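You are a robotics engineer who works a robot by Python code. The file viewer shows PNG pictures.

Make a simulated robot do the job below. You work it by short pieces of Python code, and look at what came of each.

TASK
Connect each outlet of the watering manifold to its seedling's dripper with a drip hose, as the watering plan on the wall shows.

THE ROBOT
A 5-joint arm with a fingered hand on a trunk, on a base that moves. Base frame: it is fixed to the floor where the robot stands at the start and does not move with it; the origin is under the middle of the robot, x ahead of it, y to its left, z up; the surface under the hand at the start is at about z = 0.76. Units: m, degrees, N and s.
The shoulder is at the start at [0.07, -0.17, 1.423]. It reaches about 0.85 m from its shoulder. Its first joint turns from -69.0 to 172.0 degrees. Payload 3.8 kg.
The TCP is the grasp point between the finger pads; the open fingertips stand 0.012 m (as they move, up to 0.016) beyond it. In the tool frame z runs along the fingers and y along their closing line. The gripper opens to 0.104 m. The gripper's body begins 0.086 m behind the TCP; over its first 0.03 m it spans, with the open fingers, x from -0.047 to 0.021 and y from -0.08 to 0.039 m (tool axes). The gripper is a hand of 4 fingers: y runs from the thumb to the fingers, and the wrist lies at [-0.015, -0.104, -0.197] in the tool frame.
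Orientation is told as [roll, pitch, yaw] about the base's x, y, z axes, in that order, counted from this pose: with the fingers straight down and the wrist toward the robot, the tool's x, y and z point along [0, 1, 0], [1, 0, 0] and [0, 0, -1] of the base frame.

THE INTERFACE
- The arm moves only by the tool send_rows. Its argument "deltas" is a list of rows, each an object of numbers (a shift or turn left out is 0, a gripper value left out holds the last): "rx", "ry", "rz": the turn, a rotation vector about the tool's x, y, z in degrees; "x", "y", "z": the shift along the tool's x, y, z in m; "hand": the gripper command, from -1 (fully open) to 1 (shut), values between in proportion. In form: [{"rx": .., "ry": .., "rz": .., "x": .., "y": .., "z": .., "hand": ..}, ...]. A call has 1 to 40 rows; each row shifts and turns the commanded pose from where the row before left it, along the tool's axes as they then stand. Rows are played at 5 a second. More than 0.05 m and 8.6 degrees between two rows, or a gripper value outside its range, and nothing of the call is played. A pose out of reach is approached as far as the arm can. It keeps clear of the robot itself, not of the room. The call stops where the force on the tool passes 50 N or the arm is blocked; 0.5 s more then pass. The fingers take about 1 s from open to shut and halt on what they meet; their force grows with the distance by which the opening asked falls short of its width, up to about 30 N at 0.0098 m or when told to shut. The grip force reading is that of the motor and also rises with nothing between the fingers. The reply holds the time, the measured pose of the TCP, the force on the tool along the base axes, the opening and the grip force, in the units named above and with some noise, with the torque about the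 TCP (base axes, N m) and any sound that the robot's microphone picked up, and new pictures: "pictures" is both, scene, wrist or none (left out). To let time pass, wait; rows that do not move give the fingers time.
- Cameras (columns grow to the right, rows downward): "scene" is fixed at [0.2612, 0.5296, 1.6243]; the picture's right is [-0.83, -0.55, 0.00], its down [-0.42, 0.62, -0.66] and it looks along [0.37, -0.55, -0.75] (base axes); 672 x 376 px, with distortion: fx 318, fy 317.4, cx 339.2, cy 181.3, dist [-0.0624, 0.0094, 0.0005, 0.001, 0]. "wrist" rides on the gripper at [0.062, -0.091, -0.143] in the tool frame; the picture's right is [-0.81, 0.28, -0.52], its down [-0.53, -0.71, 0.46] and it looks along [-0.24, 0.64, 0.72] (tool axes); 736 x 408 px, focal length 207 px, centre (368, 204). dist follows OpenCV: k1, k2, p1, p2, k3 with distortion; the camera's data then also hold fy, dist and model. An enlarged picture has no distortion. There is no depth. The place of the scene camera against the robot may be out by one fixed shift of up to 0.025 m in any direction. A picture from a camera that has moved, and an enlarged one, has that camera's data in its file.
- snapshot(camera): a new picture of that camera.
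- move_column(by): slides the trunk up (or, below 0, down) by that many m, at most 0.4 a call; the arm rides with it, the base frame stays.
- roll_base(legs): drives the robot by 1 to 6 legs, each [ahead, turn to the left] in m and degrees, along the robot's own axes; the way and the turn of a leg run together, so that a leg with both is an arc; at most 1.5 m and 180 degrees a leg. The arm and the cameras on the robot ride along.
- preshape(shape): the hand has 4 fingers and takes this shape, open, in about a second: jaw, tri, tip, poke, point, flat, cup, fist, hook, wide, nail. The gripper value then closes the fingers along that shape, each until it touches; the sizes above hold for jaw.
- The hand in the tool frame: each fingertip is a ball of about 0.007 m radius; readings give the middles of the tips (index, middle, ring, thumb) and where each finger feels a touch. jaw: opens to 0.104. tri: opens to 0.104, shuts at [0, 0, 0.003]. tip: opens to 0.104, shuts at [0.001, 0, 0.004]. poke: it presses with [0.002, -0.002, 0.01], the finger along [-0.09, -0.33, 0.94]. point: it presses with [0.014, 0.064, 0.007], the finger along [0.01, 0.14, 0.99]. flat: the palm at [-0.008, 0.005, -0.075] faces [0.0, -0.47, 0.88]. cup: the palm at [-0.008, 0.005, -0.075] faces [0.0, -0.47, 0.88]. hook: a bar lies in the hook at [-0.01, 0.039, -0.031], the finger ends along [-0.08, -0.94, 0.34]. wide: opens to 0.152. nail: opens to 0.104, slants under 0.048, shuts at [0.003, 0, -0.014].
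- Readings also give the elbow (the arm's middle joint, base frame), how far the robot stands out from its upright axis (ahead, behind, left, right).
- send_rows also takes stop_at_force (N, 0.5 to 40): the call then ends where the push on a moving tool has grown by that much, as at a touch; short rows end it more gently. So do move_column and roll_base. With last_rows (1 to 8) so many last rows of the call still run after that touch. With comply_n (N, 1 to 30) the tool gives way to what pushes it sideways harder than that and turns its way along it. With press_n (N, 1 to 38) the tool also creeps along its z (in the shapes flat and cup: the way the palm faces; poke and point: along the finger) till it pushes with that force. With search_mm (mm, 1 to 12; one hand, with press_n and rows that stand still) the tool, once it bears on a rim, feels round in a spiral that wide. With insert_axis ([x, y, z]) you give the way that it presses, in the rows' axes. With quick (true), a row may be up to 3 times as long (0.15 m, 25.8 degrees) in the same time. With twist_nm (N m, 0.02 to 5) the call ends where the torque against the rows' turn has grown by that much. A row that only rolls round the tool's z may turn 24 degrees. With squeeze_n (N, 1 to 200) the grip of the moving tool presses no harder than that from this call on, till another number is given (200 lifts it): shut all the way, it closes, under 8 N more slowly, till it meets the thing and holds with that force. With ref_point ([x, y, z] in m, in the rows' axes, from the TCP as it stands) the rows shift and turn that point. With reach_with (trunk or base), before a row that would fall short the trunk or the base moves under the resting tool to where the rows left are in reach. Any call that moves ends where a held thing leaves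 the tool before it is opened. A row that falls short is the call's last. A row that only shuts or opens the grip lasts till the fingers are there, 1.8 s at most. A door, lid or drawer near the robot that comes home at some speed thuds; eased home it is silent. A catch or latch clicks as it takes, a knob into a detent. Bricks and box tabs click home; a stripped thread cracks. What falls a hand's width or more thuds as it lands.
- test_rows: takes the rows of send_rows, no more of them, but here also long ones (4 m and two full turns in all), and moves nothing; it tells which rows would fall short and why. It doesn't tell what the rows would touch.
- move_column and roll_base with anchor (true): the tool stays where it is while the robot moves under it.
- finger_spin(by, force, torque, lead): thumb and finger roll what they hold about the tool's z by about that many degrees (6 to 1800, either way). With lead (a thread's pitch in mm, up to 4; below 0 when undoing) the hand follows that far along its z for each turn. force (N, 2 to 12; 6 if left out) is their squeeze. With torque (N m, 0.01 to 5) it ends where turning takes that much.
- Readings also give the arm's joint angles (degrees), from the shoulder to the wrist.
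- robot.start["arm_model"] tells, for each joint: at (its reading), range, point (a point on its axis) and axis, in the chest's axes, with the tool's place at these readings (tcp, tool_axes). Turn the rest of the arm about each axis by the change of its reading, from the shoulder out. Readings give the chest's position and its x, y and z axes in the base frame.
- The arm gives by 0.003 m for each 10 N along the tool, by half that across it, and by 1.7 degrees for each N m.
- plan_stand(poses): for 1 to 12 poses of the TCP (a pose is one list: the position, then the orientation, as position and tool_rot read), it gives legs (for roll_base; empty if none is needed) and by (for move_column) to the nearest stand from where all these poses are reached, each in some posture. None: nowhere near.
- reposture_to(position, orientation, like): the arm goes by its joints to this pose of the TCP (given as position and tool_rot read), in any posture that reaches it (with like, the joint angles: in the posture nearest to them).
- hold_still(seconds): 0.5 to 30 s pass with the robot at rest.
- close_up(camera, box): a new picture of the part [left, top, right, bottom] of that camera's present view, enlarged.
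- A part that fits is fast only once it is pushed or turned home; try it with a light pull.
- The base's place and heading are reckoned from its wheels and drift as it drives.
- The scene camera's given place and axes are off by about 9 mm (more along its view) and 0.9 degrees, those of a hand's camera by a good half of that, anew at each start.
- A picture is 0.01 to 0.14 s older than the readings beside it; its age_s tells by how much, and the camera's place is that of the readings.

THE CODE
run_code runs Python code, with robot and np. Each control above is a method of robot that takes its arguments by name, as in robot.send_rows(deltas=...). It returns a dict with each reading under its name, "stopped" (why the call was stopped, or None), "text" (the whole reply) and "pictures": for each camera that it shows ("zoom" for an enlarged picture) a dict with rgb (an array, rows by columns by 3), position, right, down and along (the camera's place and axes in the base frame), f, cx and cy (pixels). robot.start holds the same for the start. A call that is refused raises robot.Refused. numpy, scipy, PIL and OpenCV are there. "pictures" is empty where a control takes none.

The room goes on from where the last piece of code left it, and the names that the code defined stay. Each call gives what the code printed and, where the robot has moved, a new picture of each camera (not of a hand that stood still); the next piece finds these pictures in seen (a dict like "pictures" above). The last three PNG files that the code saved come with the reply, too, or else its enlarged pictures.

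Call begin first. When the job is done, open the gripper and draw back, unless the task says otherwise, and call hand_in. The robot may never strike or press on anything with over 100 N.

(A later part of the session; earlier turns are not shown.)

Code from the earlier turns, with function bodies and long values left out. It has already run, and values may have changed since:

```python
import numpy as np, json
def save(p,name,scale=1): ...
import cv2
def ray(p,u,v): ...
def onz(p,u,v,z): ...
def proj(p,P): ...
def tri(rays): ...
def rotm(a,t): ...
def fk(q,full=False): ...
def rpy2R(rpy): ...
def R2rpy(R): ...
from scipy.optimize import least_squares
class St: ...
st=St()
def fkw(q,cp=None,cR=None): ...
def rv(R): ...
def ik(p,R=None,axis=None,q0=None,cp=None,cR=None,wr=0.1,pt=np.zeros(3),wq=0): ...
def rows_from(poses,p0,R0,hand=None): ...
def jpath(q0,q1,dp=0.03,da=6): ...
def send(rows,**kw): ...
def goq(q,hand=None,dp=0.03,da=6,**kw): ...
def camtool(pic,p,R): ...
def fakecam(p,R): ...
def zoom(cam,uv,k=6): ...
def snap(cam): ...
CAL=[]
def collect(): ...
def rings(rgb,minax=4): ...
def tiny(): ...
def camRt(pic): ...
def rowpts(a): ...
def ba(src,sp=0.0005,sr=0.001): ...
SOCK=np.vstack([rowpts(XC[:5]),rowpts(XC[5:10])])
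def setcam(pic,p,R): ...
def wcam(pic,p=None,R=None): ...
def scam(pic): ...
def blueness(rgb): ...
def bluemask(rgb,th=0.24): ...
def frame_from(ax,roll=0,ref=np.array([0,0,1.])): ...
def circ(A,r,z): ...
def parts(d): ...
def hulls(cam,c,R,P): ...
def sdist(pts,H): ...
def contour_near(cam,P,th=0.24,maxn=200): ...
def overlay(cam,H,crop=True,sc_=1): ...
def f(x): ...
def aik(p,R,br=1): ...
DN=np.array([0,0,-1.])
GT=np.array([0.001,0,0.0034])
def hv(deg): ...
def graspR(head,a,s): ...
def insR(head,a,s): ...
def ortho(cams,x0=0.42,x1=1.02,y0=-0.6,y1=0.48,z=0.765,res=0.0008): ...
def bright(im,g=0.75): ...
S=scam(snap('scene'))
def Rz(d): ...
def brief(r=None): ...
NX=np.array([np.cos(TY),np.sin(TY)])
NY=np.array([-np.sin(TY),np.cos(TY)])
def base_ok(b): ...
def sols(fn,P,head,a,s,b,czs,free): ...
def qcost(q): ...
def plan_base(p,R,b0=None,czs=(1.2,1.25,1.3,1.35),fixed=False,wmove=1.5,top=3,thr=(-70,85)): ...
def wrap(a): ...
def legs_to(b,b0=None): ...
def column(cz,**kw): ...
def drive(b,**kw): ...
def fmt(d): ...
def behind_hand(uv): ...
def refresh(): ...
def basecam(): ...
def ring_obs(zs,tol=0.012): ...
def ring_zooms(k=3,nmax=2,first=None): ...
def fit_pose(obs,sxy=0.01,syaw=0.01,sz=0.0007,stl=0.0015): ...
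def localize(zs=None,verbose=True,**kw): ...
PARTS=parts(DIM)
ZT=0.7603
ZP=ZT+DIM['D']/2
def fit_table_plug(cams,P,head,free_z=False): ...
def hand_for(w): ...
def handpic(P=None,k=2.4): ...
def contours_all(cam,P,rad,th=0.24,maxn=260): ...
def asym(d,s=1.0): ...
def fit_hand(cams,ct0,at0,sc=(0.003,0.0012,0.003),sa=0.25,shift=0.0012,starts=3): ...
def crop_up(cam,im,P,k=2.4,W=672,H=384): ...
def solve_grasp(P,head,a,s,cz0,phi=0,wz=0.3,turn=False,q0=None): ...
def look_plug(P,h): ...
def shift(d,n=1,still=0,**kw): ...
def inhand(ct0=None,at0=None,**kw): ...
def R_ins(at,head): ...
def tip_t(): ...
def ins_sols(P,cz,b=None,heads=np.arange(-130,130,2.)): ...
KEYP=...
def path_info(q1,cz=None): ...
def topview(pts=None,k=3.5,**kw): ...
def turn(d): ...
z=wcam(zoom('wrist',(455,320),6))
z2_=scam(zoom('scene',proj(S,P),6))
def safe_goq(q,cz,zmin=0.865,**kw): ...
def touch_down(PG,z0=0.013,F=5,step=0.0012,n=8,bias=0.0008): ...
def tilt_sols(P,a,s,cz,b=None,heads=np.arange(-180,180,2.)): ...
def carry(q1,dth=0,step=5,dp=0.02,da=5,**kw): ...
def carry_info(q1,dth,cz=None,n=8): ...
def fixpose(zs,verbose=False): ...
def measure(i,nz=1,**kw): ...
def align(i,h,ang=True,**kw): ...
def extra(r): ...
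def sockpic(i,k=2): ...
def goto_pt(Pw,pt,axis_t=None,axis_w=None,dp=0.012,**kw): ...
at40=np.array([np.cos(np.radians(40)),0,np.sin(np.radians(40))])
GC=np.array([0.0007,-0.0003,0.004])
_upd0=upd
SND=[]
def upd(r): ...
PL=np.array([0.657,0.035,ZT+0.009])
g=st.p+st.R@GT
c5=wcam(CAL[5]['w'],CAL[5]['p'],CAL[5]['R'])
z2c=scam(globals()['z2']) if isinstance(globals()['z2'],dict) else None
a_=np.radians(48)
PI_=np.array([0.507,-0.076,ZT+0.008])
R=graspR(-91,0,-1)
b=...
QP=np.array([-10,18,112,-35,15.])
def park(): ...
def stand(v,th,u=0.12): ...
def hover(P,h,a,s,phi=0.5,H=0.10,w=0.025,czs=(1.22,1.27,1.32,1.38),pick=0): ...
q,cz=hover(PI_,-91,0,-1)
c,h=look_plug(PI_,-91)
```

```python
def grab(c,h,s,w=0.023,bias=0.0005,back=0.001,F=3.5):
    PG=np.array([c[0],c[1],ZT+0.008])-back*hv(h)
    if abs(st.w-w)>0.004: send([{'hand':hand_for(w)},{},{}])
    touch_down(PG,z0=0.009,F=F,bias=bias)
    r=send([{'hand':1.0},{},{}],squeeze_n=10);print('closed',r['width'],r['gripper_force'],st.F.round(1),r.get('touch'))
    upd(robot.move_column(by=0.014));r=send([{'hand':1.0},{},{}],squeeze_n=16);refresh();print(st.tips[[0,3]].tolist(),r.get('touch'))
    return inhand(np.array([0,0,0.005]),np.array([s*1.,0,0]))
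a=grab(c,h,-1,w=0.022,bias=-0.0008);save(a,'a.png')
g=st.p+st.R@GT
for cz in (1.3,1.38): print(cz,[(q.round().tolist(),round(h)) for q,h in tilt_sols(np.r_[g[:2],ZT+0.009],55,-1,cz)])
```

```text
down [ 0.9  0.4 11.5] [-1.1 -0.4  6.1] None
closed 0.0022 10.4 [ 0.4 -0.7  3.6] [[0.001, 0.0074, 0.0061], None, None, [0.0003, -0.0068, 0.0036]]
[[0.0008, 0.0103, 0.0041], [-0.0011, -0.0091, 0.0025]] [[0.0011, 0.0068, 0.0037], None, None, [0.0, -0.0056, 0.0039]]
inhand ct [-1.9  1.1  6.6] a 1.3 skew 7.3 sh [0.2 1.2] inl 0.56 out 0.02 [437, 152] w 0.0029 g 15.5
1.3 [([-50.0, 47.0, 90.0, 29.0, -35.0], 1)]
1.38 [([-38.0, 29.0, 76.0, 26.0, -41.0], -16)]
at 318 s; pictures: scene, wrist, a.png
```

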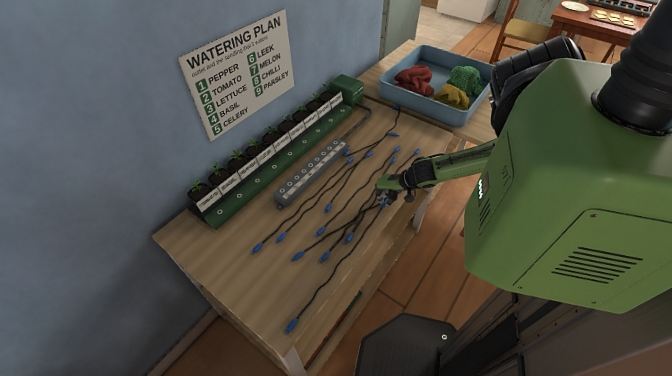

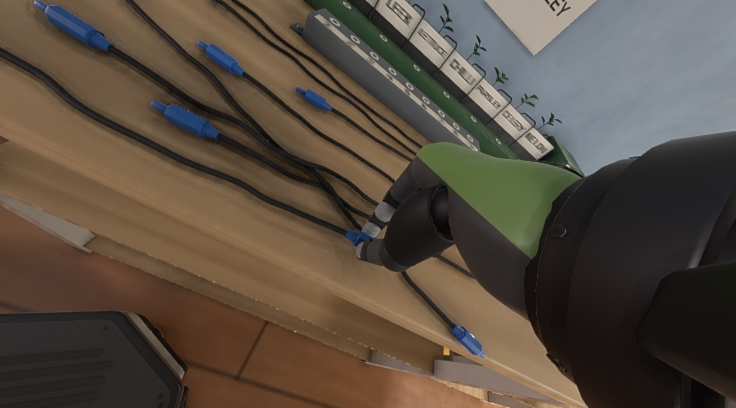

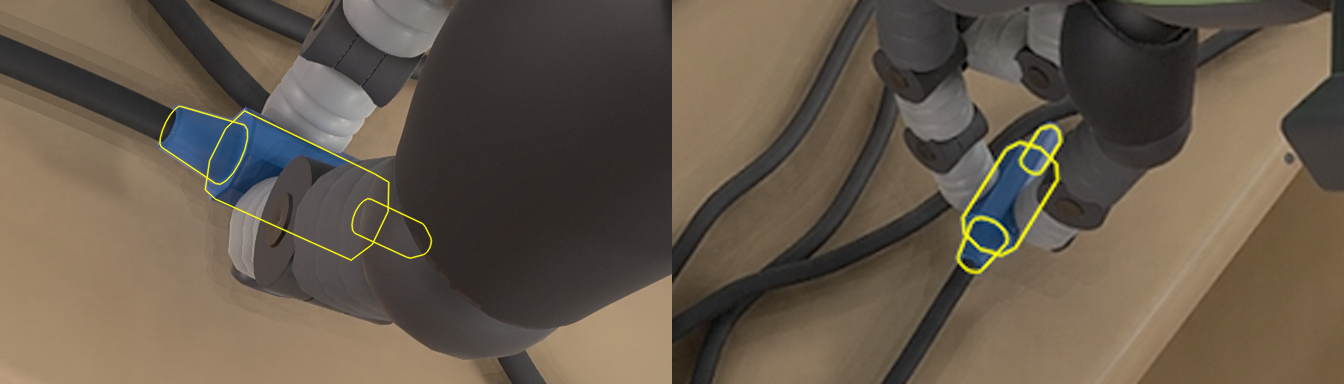

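```python
PV=np.array([0.636,-0.085,ZT+0.009])
for th in (-20,-5,10,20):
    print(th,[(cz,q.round().tolist(),round(h)) for cz in (1.25,1.33,1.38) for q,h in tilt_sols(PV,52,-1,cz,np.r_[st.base[:2],th])])
tiny()
```

```text
-20 [(1.25, [2.0, -12.0, 91.0, -33.0, -79.0], -56), (1.33, [5.0, -10.0, 72.0, -16.0, -76.0], -57), (1.38, [9.0, -9.0, 55.0, -4.0, -75.0], -58)]
-5 [(1.25, [-5.0, 7.0, 100.0, -34.0, -57.0], -52), (1.33, [-3.0, 5.0, 81.0, -18.0, -59.0], -52), (1.38, [1.0, 5.0, 66.0, -7.0, -59.0], -51)]
10 [(1.25, [-20.0, 32.0, 105.0, -26.0, -30.0], -40), (1.33, [-15.0, 24.0, 86.0, -12.0, -39.0], -41), (1.38, [-11.0, 20.0, 72.0, -2.0, -42.0], -41)]
20 [(1.25, [-38.0, 57.0, 94.0, 11.0, -16.0], -10), (1.33, [-27.0, 37.0, 83.0, 3.0, -27.0], -26), (1.38, [-20.0, 30.0, 70.0, 8.0, -32.0], -30)]
at 318 s; pictures: t.png
```

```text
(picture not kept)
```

```python
def pivot_down(s,tilt,sq=24,zs=ZT):
    g=st.p+st.R@GT
    if g[2]-zs>0.04: column(st.cp[2]-(g[2]-zs-0.036))
    send([{'hand':1.0},{},{}],squeeze_n=5);g=st.p+st.R@GT
    r=column(st.cp[2]-(g[2]-zs-0.005),stop_at_force=3);print('pivot',r['stopped'] and r['stopped'][:30],r.get('touch'),'h %.1f'%(((st.p+st.R@GT)[2]-zs)*1e3))
    upd(robot.move_column(by=0.004))
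    r=send([{'hand':1.0},{},{}],squeeze_n=sq)
    upd(robot.move_column(by=0.02));refresh()
    a_=np.radians(tilt-4)
    return inhand(ct0=np.array([0,0,0.006]),at0=np.array([s*np.cos(a_),0,np.sin(a_)]))
upd(robot.move_column(by=0.045))
q,h=tilt_sols(PV,52,-1,1.38,np.r_[st.base[:2],12])[0];carry_info(q,12-st.base[2]);carry(q,12-st.base[2]);refresh();brief()
a=inhand()
b=pivot_down(-1,52);save(np.vstack([a,b]),'a.png')
```

```text
path [[0.505, -0.075, 0.831], [0.518, -0.077, 0.825], [0.532, -0.079, 0.821], [0.547, -0.081, 0.818], [0.563, -0.083, 0.817], [0.58, -0.084, 0.817], [0.598, -0.085, 0.82], [0.616, -0.084, 0.824], [0.634, -0.084, 0.831]] low 0.806
t 326.8 p [ 0.6334 -0.0862  0.8314] q [-12.4  21.9  72.2  -0.9 -40.3] F [-0.2 -0.2  0.2] w 0.0021 g 16.0 base [ 0.127  0.204 11.885] cz 1.439 stop None
inhand ct [-1.2  0.1  6.4] a -5.4 skew -0.2 sh [0. 0.] inl 0.45 out 0.00 [403, 0] w 0.0021 g 16.0
pivot the force on the tool changed  [[0.001, 0.0077, 0.0042], None, None, [0.0003, -0.0061, 0.0024]] h 7.4
Traceback (most recent call last):
  File "code30", line 8, in inhand
    return _inhand0(ct0,at0,**kw)
  File "code26", line 45, in inhand
    o=fit_hand(cams,ct0,at0,**kw);st.ct,st.at,st.Rt=o['ct'],o['at'],o['Rt'];st.cams=cams
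  File "code26", line 32, in fit_hand
    s=least_squares(f,x0,x_scale=[1e-3]*3+[.05]*3+[1e-3]*2,max_nfev=40)
  File "code26", line 27, in f
    return np.r_[np.concatenate(e),(x[:3]-ct0)/sc,x[3]/0.12,x[4]/sa,x[5]/0.25,x[6:8]/shift]
                 ~~~~~~~~~~~~~~^^^
ValueError: need at least one array to concatenate
at 335 s; pictures: scene, wrist, 523_zoom.png, 531_zoom.png, 532_zoom.png
```

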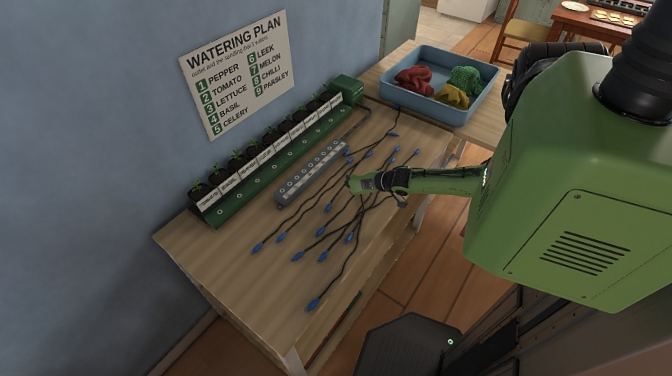

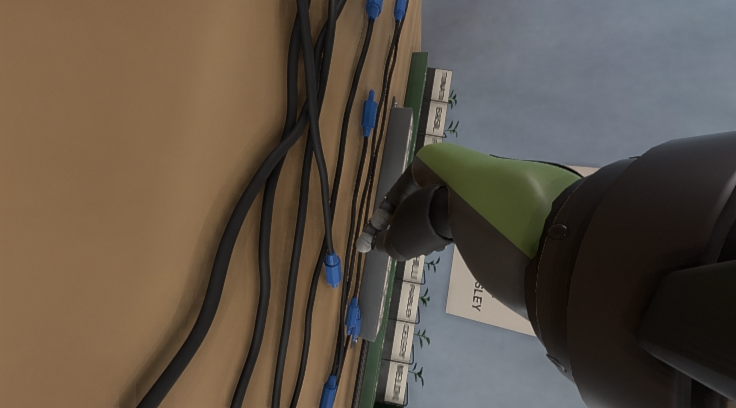

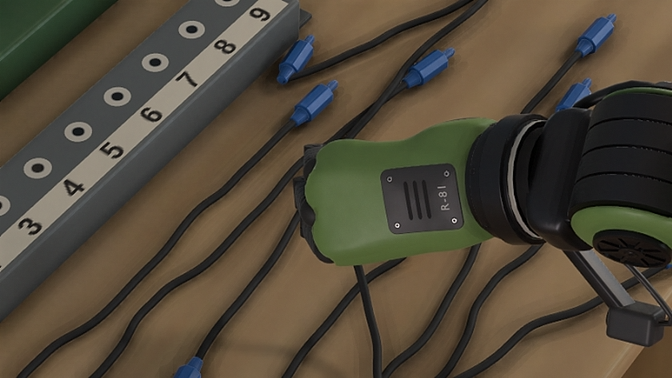

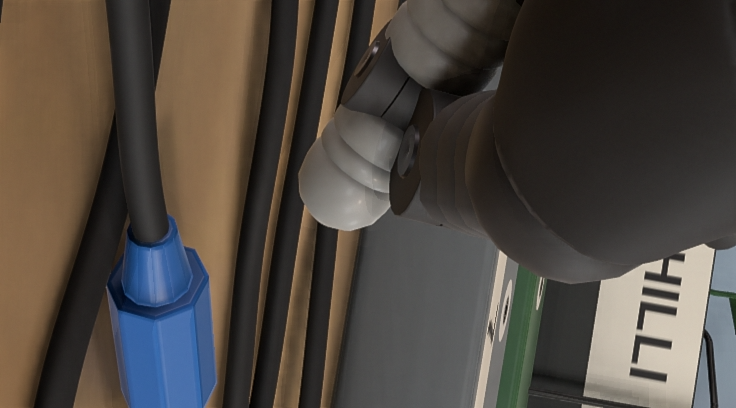

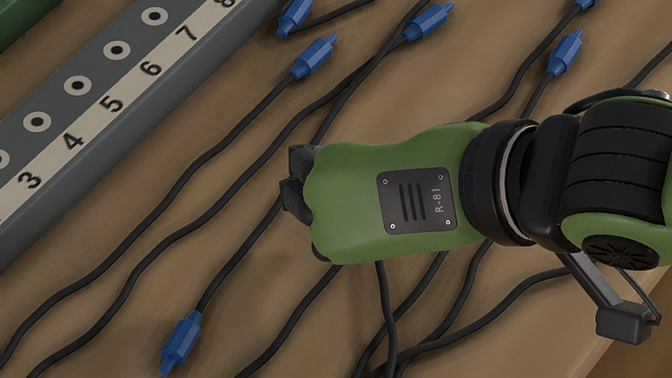

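```python
send([{'hand':hand_for(0.025)},{}]);upd(robot.move_column(by=min(0.08,1.485-st.cp[2])));refresh()
w=wcam(snap('wrist'))
def blobs(cam,z=ZP,minA=25):
    m=bluemask(cam['rgb']);n,lab,stt,cen=cv2.connectedComponentsWithStats(m)
    return [(onz(cam,*(cen[i]+.5),z)[:2].round(3).tolist(),int(stt[i,4])) for i in range(1,n) if stt[i,4]>=minA]
print(blobs(w))
P=np.array([0.615,-0.1,ZP]);c,h=look_plug(P,-70)
q,cz=hover(np.r_[c[:2],ZT+0.008],h,0,-1);localize();c,h=look_plug(c,h)
def patch(cam,c,h=None,r=0.045,res=0.0002):
    im=bright(ortho([cam],x0=c[0]-r,x1=c[0]+r,y0=c[1]-r,y1=c[1]+r,z=0.764,res=res))
    if h is not None:
        for sg in (1,-1):
            p=c+sg*0.0185*hv(h+90);cv2.circle(im,(int((c[1]+r-p[1])/res),int((c[0]+r-p[0])/res)),int(0.0075/res),(0,255,0),1)
    return im
z=wcam(zoom('wrist',proj(basecam(),c),3));z2_=scam(zoom('scene',proj(S,c),6))
save(np.hstack([patch(z,c,h),patch(z2_,c,h)]),'a.png')
```

```text
[([0.623, 0.12], 328), ([0.712, 0.211], 193), ([0.658, 0.037], 364), ([0.628, -0.116], 426), ([0.734, -0.207], 455), ([0.677, -0.264], 397)]
plug [ 0.6292 -0.1171  0.7667] head -51.6 res 0.92
Traceback (most recent call last):
  File "code57", line 9, in <module>
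    q,cz=hover(np.r_[c[:2],ZT+0.008],h,0,-1);localize();c,h=look_plug(c,h)
         ~~~~~^^^^^^^^^^^^^^^^^^^^^^^^^^^^^^
  File "code53", line 12, in hover
    if not c: raise RuntimeError('no stand')
              ^^^^^^^^^^^^^^^^^^^^^^^^^^^^^^
RuntimeError: no stand
at 338 s; pictures: scene, wrist, 538_zoom.png
```

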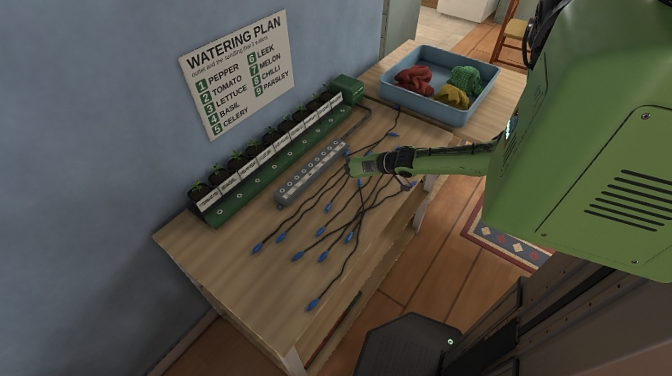

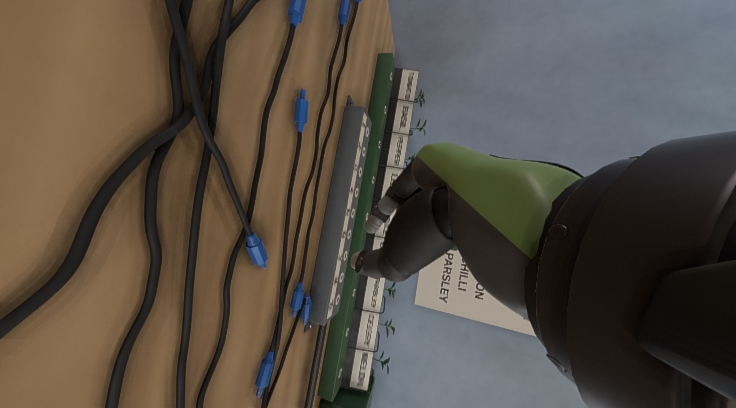

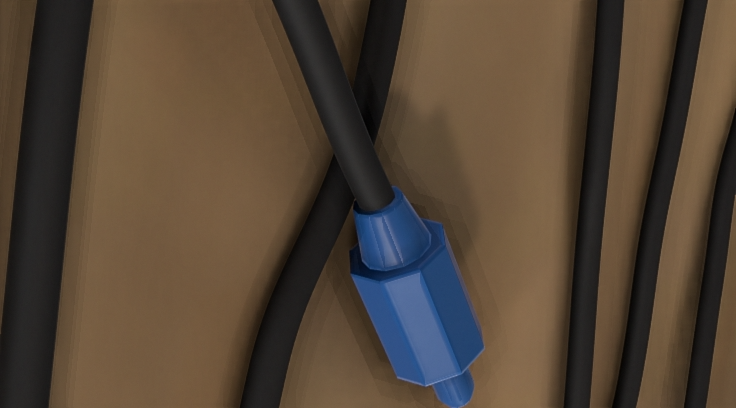

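```python
def fit_table(cams,P,head,sz=0.0002,stilt=0.02,shift=0.001,starts=(0,),sp=0.01):
    cons=[contours_all(cm,P,0.024) for cm in cams]
    def un(x): return np.array([x[0],x[1],ZP+x[3]]),frame_from(np.array([np.cos(x[2]),np.sin(x[2]),x[4]]),x[5])
    def f(x):
        c,R=un(x);e=[]
        for k,(cm,pts) in enumerate(zip(cams,cons)):
            if len(pts)==0: continue
            sh=np.zeros(3) if k==0 else x[6]*cm['right']+x[7]*cm['down']
            e.append(asym(sdist(pts,hulls(cm,c+sh,R,PARTS))+0.5)*0.5)
        return np.r_[np.concatenate(e),(x[:2]-P[:2])/sp,x[3]/sz,x[4]/stilt,x[5]/0.1,x[6:8]/shift]
    best=None
    for d in starts:
        s=least_squares(f,[P[0],P[1],np.radians(head+d),0,0,0,0,0],x_scale=[1e-3,1e-3,.05,1e-3,.05,.05,1e-3,1e-3],max_nfev=40)
        if best is None or s.cost<best.cost: best=s
    c,R=un(best.x);d=sdist(cons[0],hulls(cams[0],c,R,PARTS))+0.5
    return c,wrap(np.degrees(best.x[2])),R,float(np.mean(np.abs(d)<1.5))
def patch(cam,c,h=None,r=0.045,res=0.00025):
    im=bright(ortho([cam],x0=c[0]-r,x1=c[0]+r,y0=c[1]-r,y1=c[1]+r,z=0.764,res=res))
    if h is not None:
        for sg in (1,-1):
            p=c+sg*0.0175*hv(h+90);cv2.circle(im,(int((c[1]+r-p[1])/res),int((c[0]+r-p[0])/res)),int(0.0075/res),(0,255,0),1)
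    return im[:360,:360]
def look2(P,h,starts=(0,),free=True):
    P=np.r_[P[:2],ZP];z=wcam(zoom('wrist',proj(basecam(),P),5));z2_=scam(zoom('scene',proj(S,P),6))
    c,h,R,inl=fit_table([z,z2_],P,h,sz=0.001 if free else 0.0002,stilt=0.1 if free else 0.02,starts=starts)
    print('plug',c,'head %.1f pitch %.1f inl %.2f'%(h,np.degrees(np.arcsin(R[2,2])),inl))
    st.pz=np.hstack([bright(crop_up(z,overlay(z,hulls(z,c,R,PARTS)),c,k=1,W=560,H=360)),patch(z,c,h),patch(z2_,c,h)])
    return c,h
q,cz=hover(np.r_[c[:2],ZT+0.009],-55,47,-1,czs=(1.3,1.36));localize();c,h=look2(c,-55);save(st.pz,'a.png')
```

```text
hover [ 0.127  0.205 -1.223] [ -3.   12.5  76.  -17.2 -46.1] 1.36 {'pos': 0.0, 'phi': 0.5003, 'skew': 0.0106, 'a': 47.0115, 'turn': 0.0}
loc rings [0, 1, 2, 3, 4, 5, 6, 10, 11, 12, 13] d(mm) [ 0.1  2.  -0.2] deg [-0.01 -0.    0.03] res 0.12 Twb [ 0.0018  0.005  -1.1774]
plug [ 0.6292 -0.1163  0.7667] head -53.3 pitch -1.5 inl 0.71
at 342 s; pictures: scene, wrist, a.png
```

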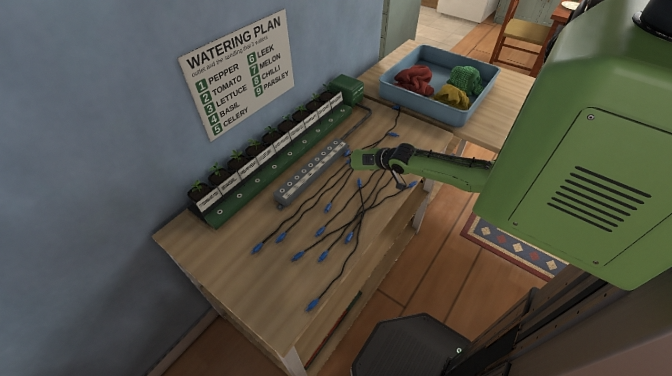

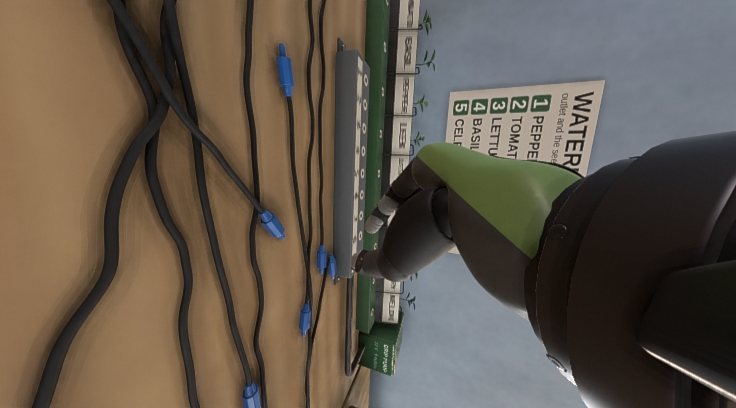

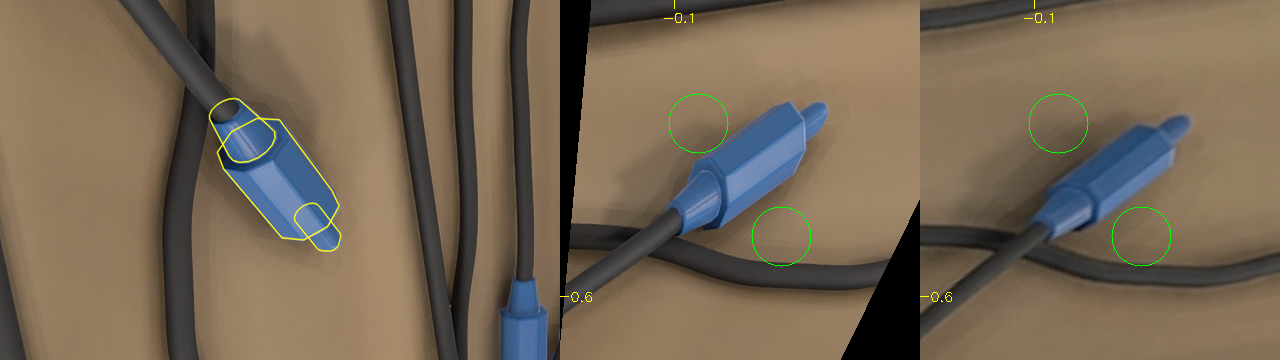

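```python
def tipdist(): return (st.tips[0,1]-st.tips[3,1])*1e3
def grab(c,h,s,a,w=0.022,bias=0.0005,back=0.001,F=5,sq=10,relook=True):
    send([{'hand':hand_for(w)},{},{}])
    def tgt(c,h): return np.array([c[0],c[1],0])-back*hv(h)+bias*st.R[:,1]*[1,1,0]
    g=st.p+st.R@GT;shift(np.r_[(tgt(c,h)-g)[:2],0]);column(st.cp[2]-(g[2]-ZT-0.045));refresh()
    if relook:
        z=wcam(zoom('wrist',proj(basecam(),c),6));c2,h2,R,inl=fit_table([z],c,h,sz=0.0003,sp=0.003)
        print('relook',((c2-c)*1e3).round(1),'%.1f inl %.2f'%(h2-h,inl))
        if inl>0.4 and np.linalg.norm(c2-c)<0.006: c=c2
    g=st.p+st.R@GT;d=(tgt(c,h)-g)[:2]
    if np.linalg.norm(d)>0.001: shift(np.r_[d,0])
    column(st.cp[2]-(g[2]-ZT-0.022));r=column(st.cp[2]-0.02,stop_at_force=1.5)
    for k in range(8):
        upd(robot.move_column(by=-0.0012));refresh();g=st.p+st.R@GT
        if st.F[2]>F: break
    st.hdown=(g[2]-ZT)*1e3
    print('down',((g-tgt(c,h)-[0,0,ZT])*1e3).round(1),st.F.round(1),st.r.get('touch'))
    r=send([{'hand':1.0},{},{}],squeeze_n=sq);print('closed',r['width'],r['gripper_force'],'dist %.1f'%tipdist(),st.F.round(1))
    upd(robot.move_column(by=0.016));r=send([{'hand':1.0},{},{}],squeeze_n=sq);refresh();print('dist %.1f'%tipdist(),r.get('touch'))
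    a_=np.radians(a)
    return inhand(np.array([0,0,0.005]),np.array([s*np.cos(a_),0,np.sin(a_)]))
a=grab(c,h,-1,47);save(a,'a.png')
```

```text
relook [0.1 1.5 0.1] 0.1 inl 0.70
down [-0.1 -1.1  7.7] [-1.4  0.2  6.7] [[0.0035, 0.0154, 0.0115], None, None, [0.0029, -0.0177, 0.0118]]
closed 0.0133 10.3 dist 23.8 [1.  1.1 5.5]
dist 24.3 [[0.0014, 0.006, 0.0037], None, None, [0.0007, -0.007, 0.0022]]
inhand ct [ 1.8 -0.5  3.9] a 48.3 skew 0.8 sh [0. 0.] inl 0.33 out 0.00 [276, 0] w 0.0127 g 4.3
at 356 s; pictures: scene, wrist, a.png
```

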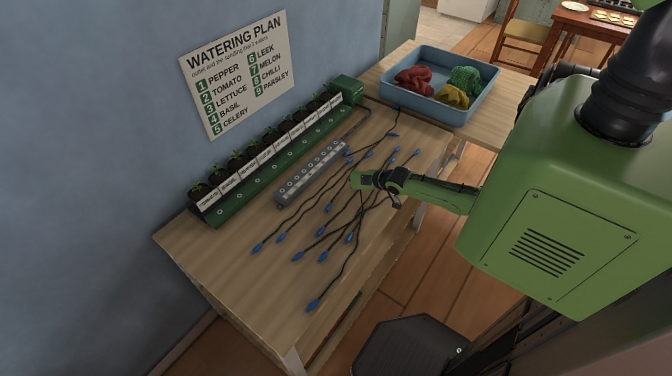

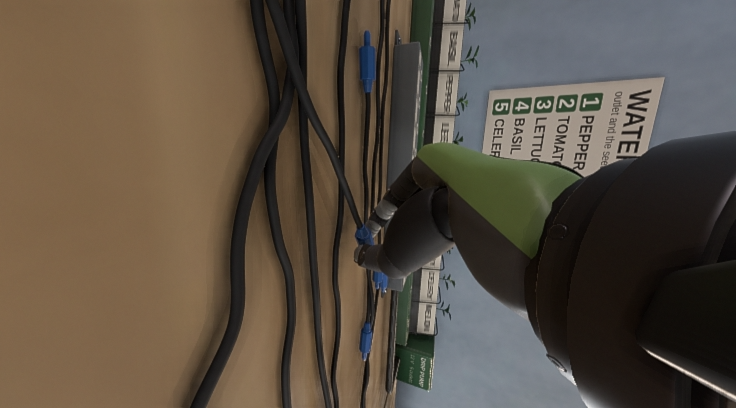

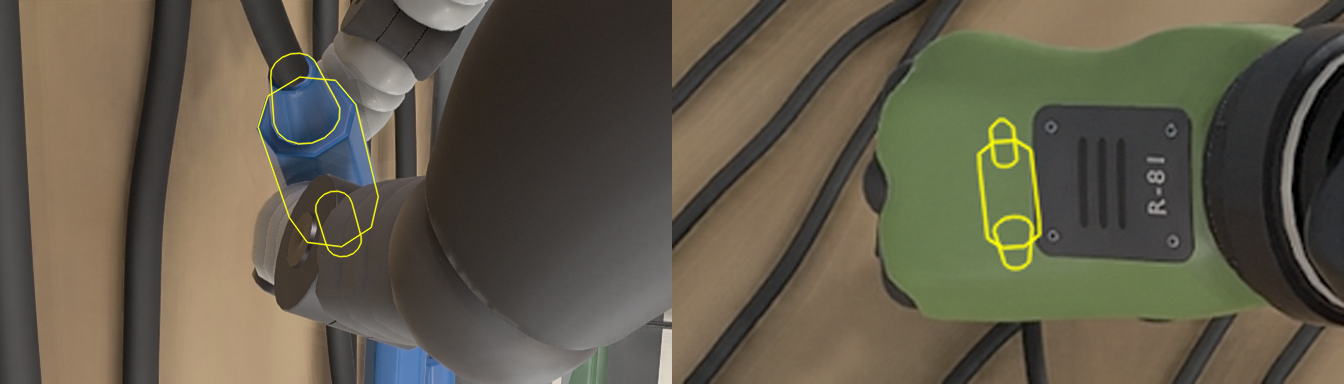

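```python
r=send([{'hand':1.0},{},{}],squeeze_n=16);print(r['gripper_force'],'dist %.1f'%tipdist())
FE=onz(S,314,303,ZP);print(FE)
def ins_pose(i,th,cz,near=None):
    s=ins_sols(SOCK[i],cz,np.r_[st.base[:2],th])
    return min(s,key=lambda o:qcost(o[0])) if s else None
for th in (30,40,45): print(th,[(cz,)+tuple(np.round(x) for x in (ins_pose(9,th,cz) or ())) for cz in (1.22,1.27,1.32)])
q,h=ins_pose(9,40,1.29)
pp,low=carry_info(q,40-st.base[2],1.44);print(np.linalg.norm((pp-FE)[:,:2],axis=1));tiny()
```

```text
7.0 dist 23.5
[0.5018 0.3228 0.7667]
30 [(1.22, array([ 32.,  18.,  62., -44.,  76.]), np.float64(57.0)), (1.27, array([ 33.,  17.,  50., -33.,  74.]), np.float64(59.0)), (1.32, array([ 39.,  16.,  29., -18.,  72.]), np.float64(60.0))]
40 [(1.22, array([ 22.,  30.,  71., -49.,  92.]), np.float64(53.0)), (1.27, array([ 23.,  28.,  60., -38.,  90.]), np.float64(56.0)), (1.32, array([ 27.,  26.,  45., -25.,  86.]), np.float64(58.0))]
45 [(1.22, array([ 17.,  36.,  74., -52., 102.]), np.float64(51.0)), (1.27, array([ 17.,  34.,  64., -40.,  99.]), np.float64(54.0)), (1.32, array([ 21.,  31.,  49., -26.,  94.]), np.float64(57.0))]
path [[0.627, -0.113, 0.855], [0.67, -0.08, 0.856], [0.712, -0.042, 0.862], [0.754, 0.001, 0.871], [0.793, 0.048, 0.884], [0.831, 0.098, 0.901], [0.866, 0.151, 0.922], [0.897, 0.207, 0.946], [0.925, 0.263, 0.972]] low 0.847
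[0.4531 0.4364 0.4211 0.4087 0.4007 0.3984 0.4023 0.4124 0.4278]
at 357 s; pictures: scene, wrist, t.png
```

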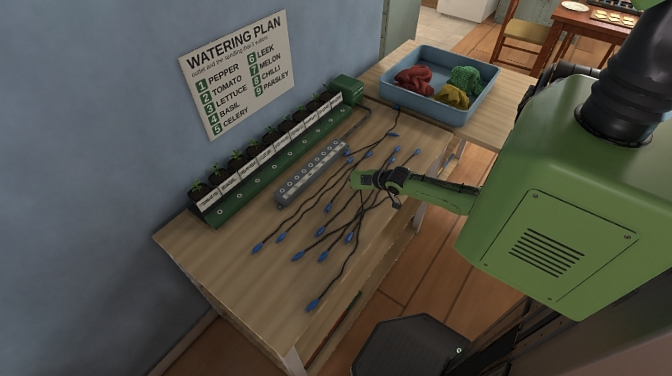

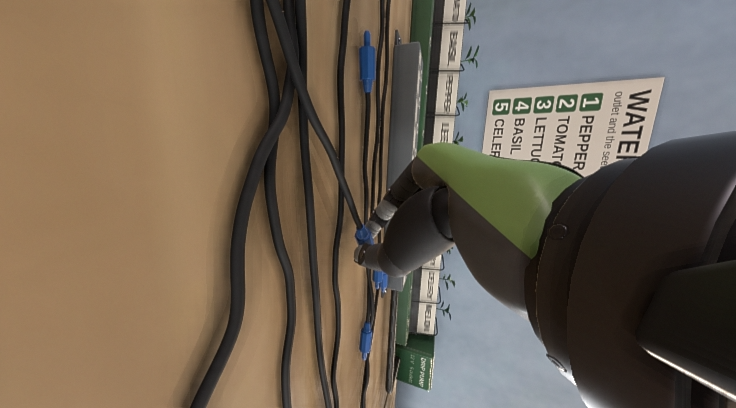

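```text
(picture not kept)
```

```python
def plan_carry(q1,th1,cz,adj=None,step=3.5,nmin=6):
    dth=th1-st.base[2];n=max(nmin,int(np.ceil(abs(dth)/step)));out=[];q0=st.q.copy();cp=np.r_[st.cp[:2],cz]
    for k in range(n+1):
        t=k/n;q=q0+(q1-q0)*t;cR=Rz(dth*t)@st.cR;p,R=fkw(q,cp,cR)
        if adj is not None and 0<k<n:
            p2=adj(p.copy(),t)
            if np.linalg.norm(p2-p)>1e-4: q,e=ik(p2,R=R,q0=q,cp=cp,cR=cR,wr=0.03,wq=0.004);p,R=fkw(q,cp,cR)
        out.append((q,st.base[2]+dth*t,p,R))
    return out
def show_plan(pl,FE=None,m=7):
    idx=np.unique(np.linspace(0,len(pl)-1,m).round().astype(int));K=np.array([p+KEYP@R.T for q,t,p,R in pl])
    print('path',[pl[i][2].round(2).tolist() for i in idx],'low %.3f maxx %.3f'%(K[...,2].min(),K[...,0].max()),'' if FE is None else [round(float(np.linalg.norm((pl[i][2]-FE)[:2])),2) for i in idx])
def run_carry(pl,dp=0.015,da=4):
    n=len(pl)-1;turning=abs(pl[-1][1]-pl[0][1])>0.5
    if not turning:
        rows=[];prev=st.q
        for q,*_ in pl[1:]:
            ps=jpath(prev,q,dp,da);rows+=rows_from(ps[1:],*ps[0]);prev=q
        r=send(rows)
        if r['stopped']: raise RuntimeError(r['stopped'])
        return
    for k in range(n+1):
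        q=(pl[k][0]+pl[k+1][0])/2 if k<n else pl[n][0]
        r=goq(q,dp=dp,da=da)
        if r['stopped']: raise RuntimeError(r['stopped'])
        if k<n:
            d=pl[k+1][1]-st.base[2]
            if abs(d)>1 or (k==n-1 and abs(d)>0.3):
                turn(d)
                if st.r['stopped']: raise RuntimeError(st.r['stopped'])
def keep_away(FE,d0,d1,zmin=0.0):
    def adj(p,t):
        v=(p-FE)[:2];L=np.linalg.norm(v);d=d0+(d1-d0)*t
        if L<d: p[:2]=FE[:2]+v/L*d
        p[0]=min(p[0],0.93);p[2]=max(p[2],zmin);return p
    return adj
column(1.44)
pl=plan_carry(q,40,1.44,keep_away(FE,0.465,0.43,0.88));show_plan(pl,FE)
run_carry(pl);brief();print('dist %.1f'%tipdist())
refresh();localize();a=measure(9);save(a,'a.png')
```

```text
path [[0.63, -0.11, 0.85], [0.7, -0.09, 0.88], [0.76, -0.05, 0.88], [0.83, 0.02, 0.88], [0.88, 0.09, 0.91], [0.91, 0.18, 0.94], [0.93, 0.26, 0.97]] low 0.845 maxx 0.942 [0.45, 0.46, 0.45, 0.45, 0.44, 0.44, 0.43]
t 386.2 p [0.9281 0.2608 0.9713] q [ 23.9  27.4  54.5 -32.6  88.4] F [-0.7 -0.5 -0.2] w 0.0117 g 7.2 base [ 0.129  0.205 39.991] cz 1.440 stop None
dist 23.2
loc rings [9, 10] d(mm) [-0.9 -3.   0.1] deg [-0.    0.    0.01] res 0.13 Twb [ 0.001   0.0018 -1.1646]
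fix [9, 10] [-0.   0.1  0.2] [-0.01  0.    0.  ] res 0.12
inhand ct [ 0.3 -1.3  3.6] a 6.2 skew 2.8 sh [-0.1 -0.1] inl 0.56 out 0.01 [488, 113] w 0.0117 g 7.1
tip-sock mm [ -7.7 -19.4 154.9] tilt [-19.9 -35. ] F [-0.1  0.1 -0.7]
at 387 s; pictures: scene, wrist, a.png
```

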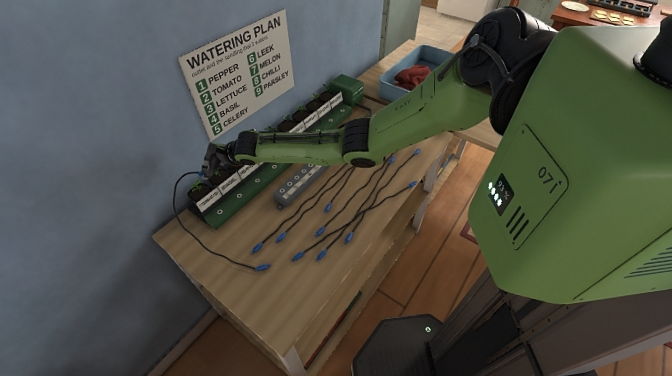

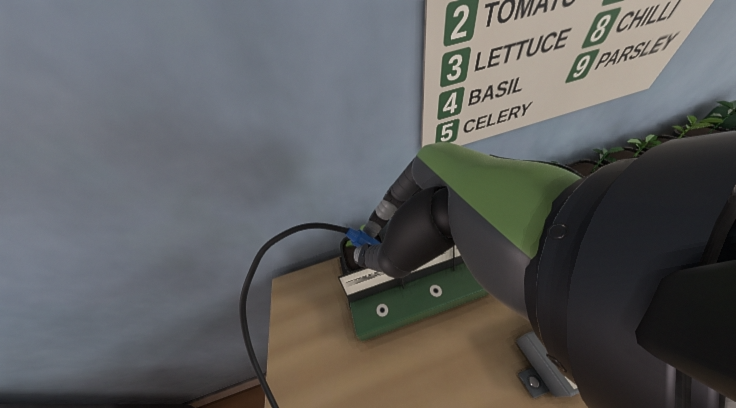

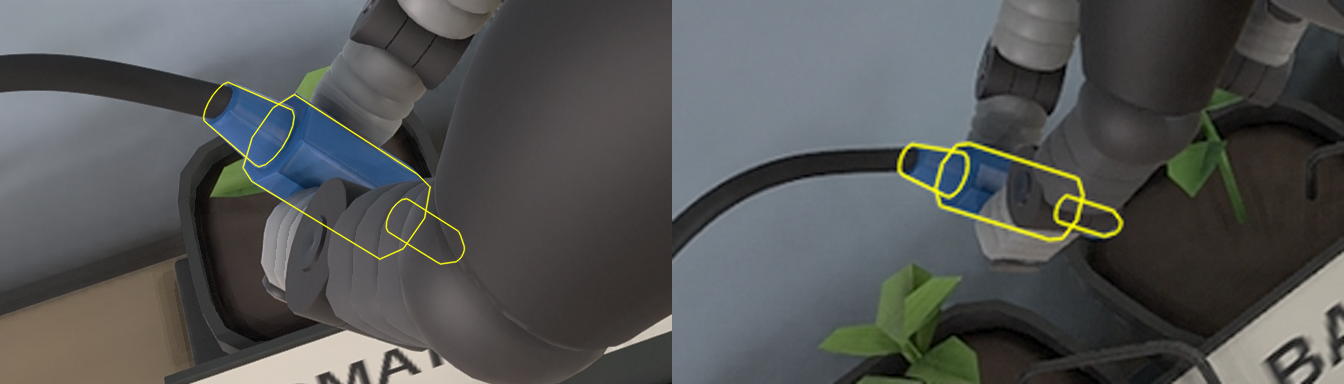

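```python
def atv(a,s): return np.array([s*np.cos(np.radians(a)),0,np.sin(np.radians(a))])
def fix(nz=1):
    refresh();return fixpose(ring_zooms(k=2.5,nmax=nz))
r=send([{'hand':1.0},{},{}],squeeze_n=26);print(r['gripper_force'],'dist %.1f'%tipdist())
column(st.cp[2]-0.09);a=measure(9)
goto_pt(SOCK[9]+[0,0,0.05],tip_t(),atv(33,-1),DN);brief();column(st.cp[2]-0.032);b=measure(9)
save(np.vstack([a,b]),'a.png')
```

```text
11.5 dist 23.4
fixpose: few rings 0
inhand ct [ 1.2 -1.1  4.3] a 3.6 skew -1.3 sh [-0.2  1.1] inl 0.59 out 0.00 [464, 98] w 0.0112 g 11.9
tip-sock mm [-10.3 -19.6  68. ] tilt [-24.8 -34.1] F [ 0.2  0.2 -0.2]
t 392.1 p [0.9319 0.2722 0.8673] q [26.3 25.6 38.1 -5.  93.8] F [ 0.4  0.2 -0.5] w 0.0112 g 11.7 base [ 0.127  0.203 40.004] cz 1.352 stop None
fixpose: few rings 0
inhand ct [ 1.5 -1.1  4.1] a 9.7 skew 2.4 sh [-0.6  0.5] inl 0.55 out 0.01 [473, 99] w 0.0107 g 11.6
tip-sock mm [ 3.2  0.9 15.3] tilt [ -9.8 -21.4] F [-0.3  0.1  0. ]
at 394 s; pictures: scene, wrist, a.png
```

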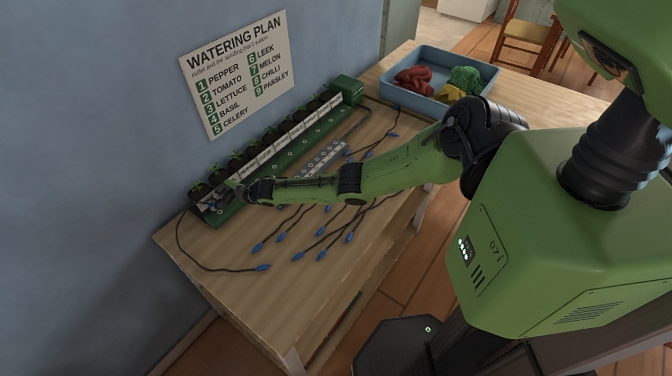

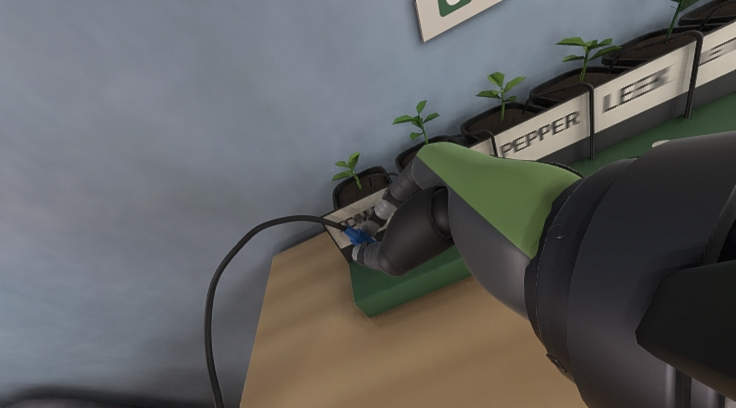

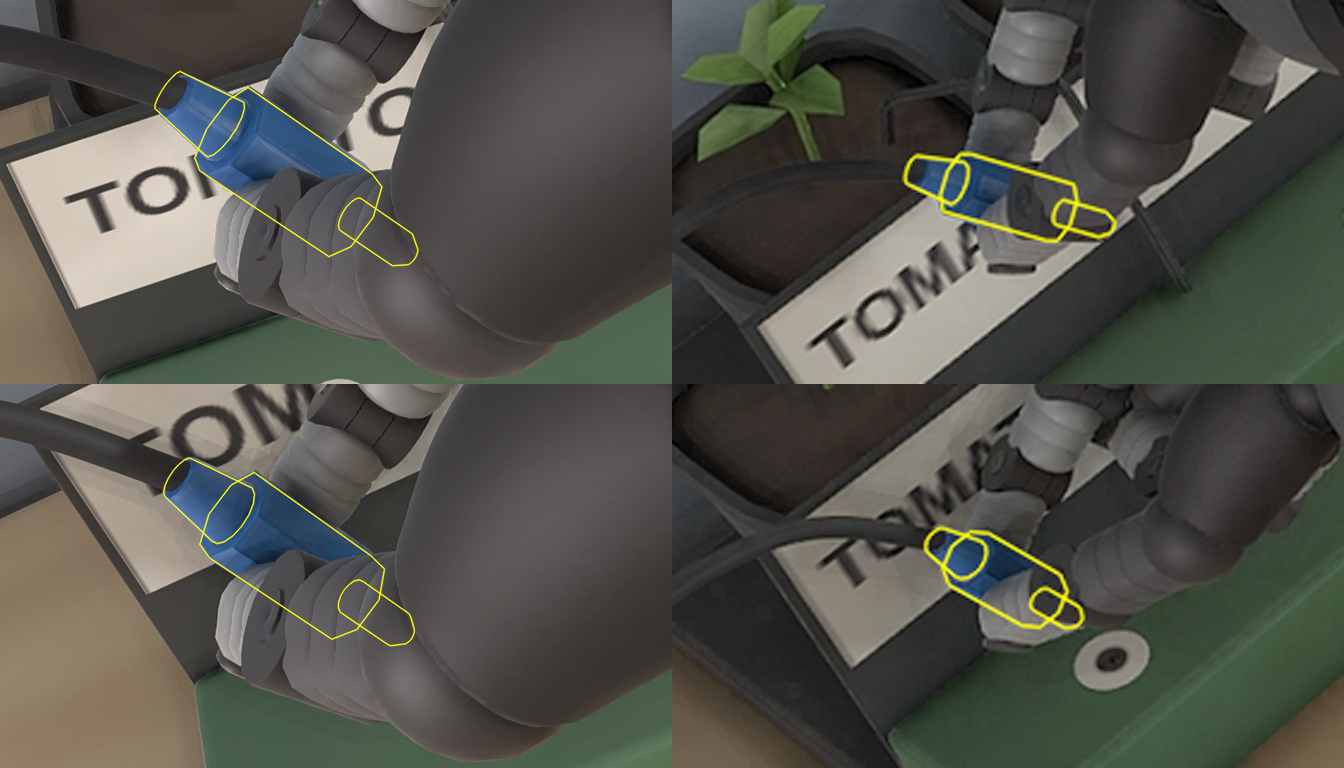

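```python
cm=st.cams[0];P=st.p+st.R@st.ct
im=crop_up(cm,cm['rgb'],P,k=2.6,W=672,H=560)
def lum(rgb,s=0.9): 
    g=rgb.astype(np.float32);return cv2.GaussianBlur(np.log(g.sum(2)/3+8),(0,0),s)
L_=lum(cm['rgb']);gx=cv2.Sobel(L_,cv2.CV_32F,1,0)/8;gy=cv2.Sobel(L_,cv2.CV_32F,0,1)/8
G=np.clip(np.hypot(gx,gy)*6000,0,255).astype(np.uint8)
save(np.hstack([bright(im,0.6),np.dstack([crop_up(cm,G,P,k=2.6,W=672,H=560)]*3)]),'a.png')
```

```text
at 394 s; pictures: a.png
```

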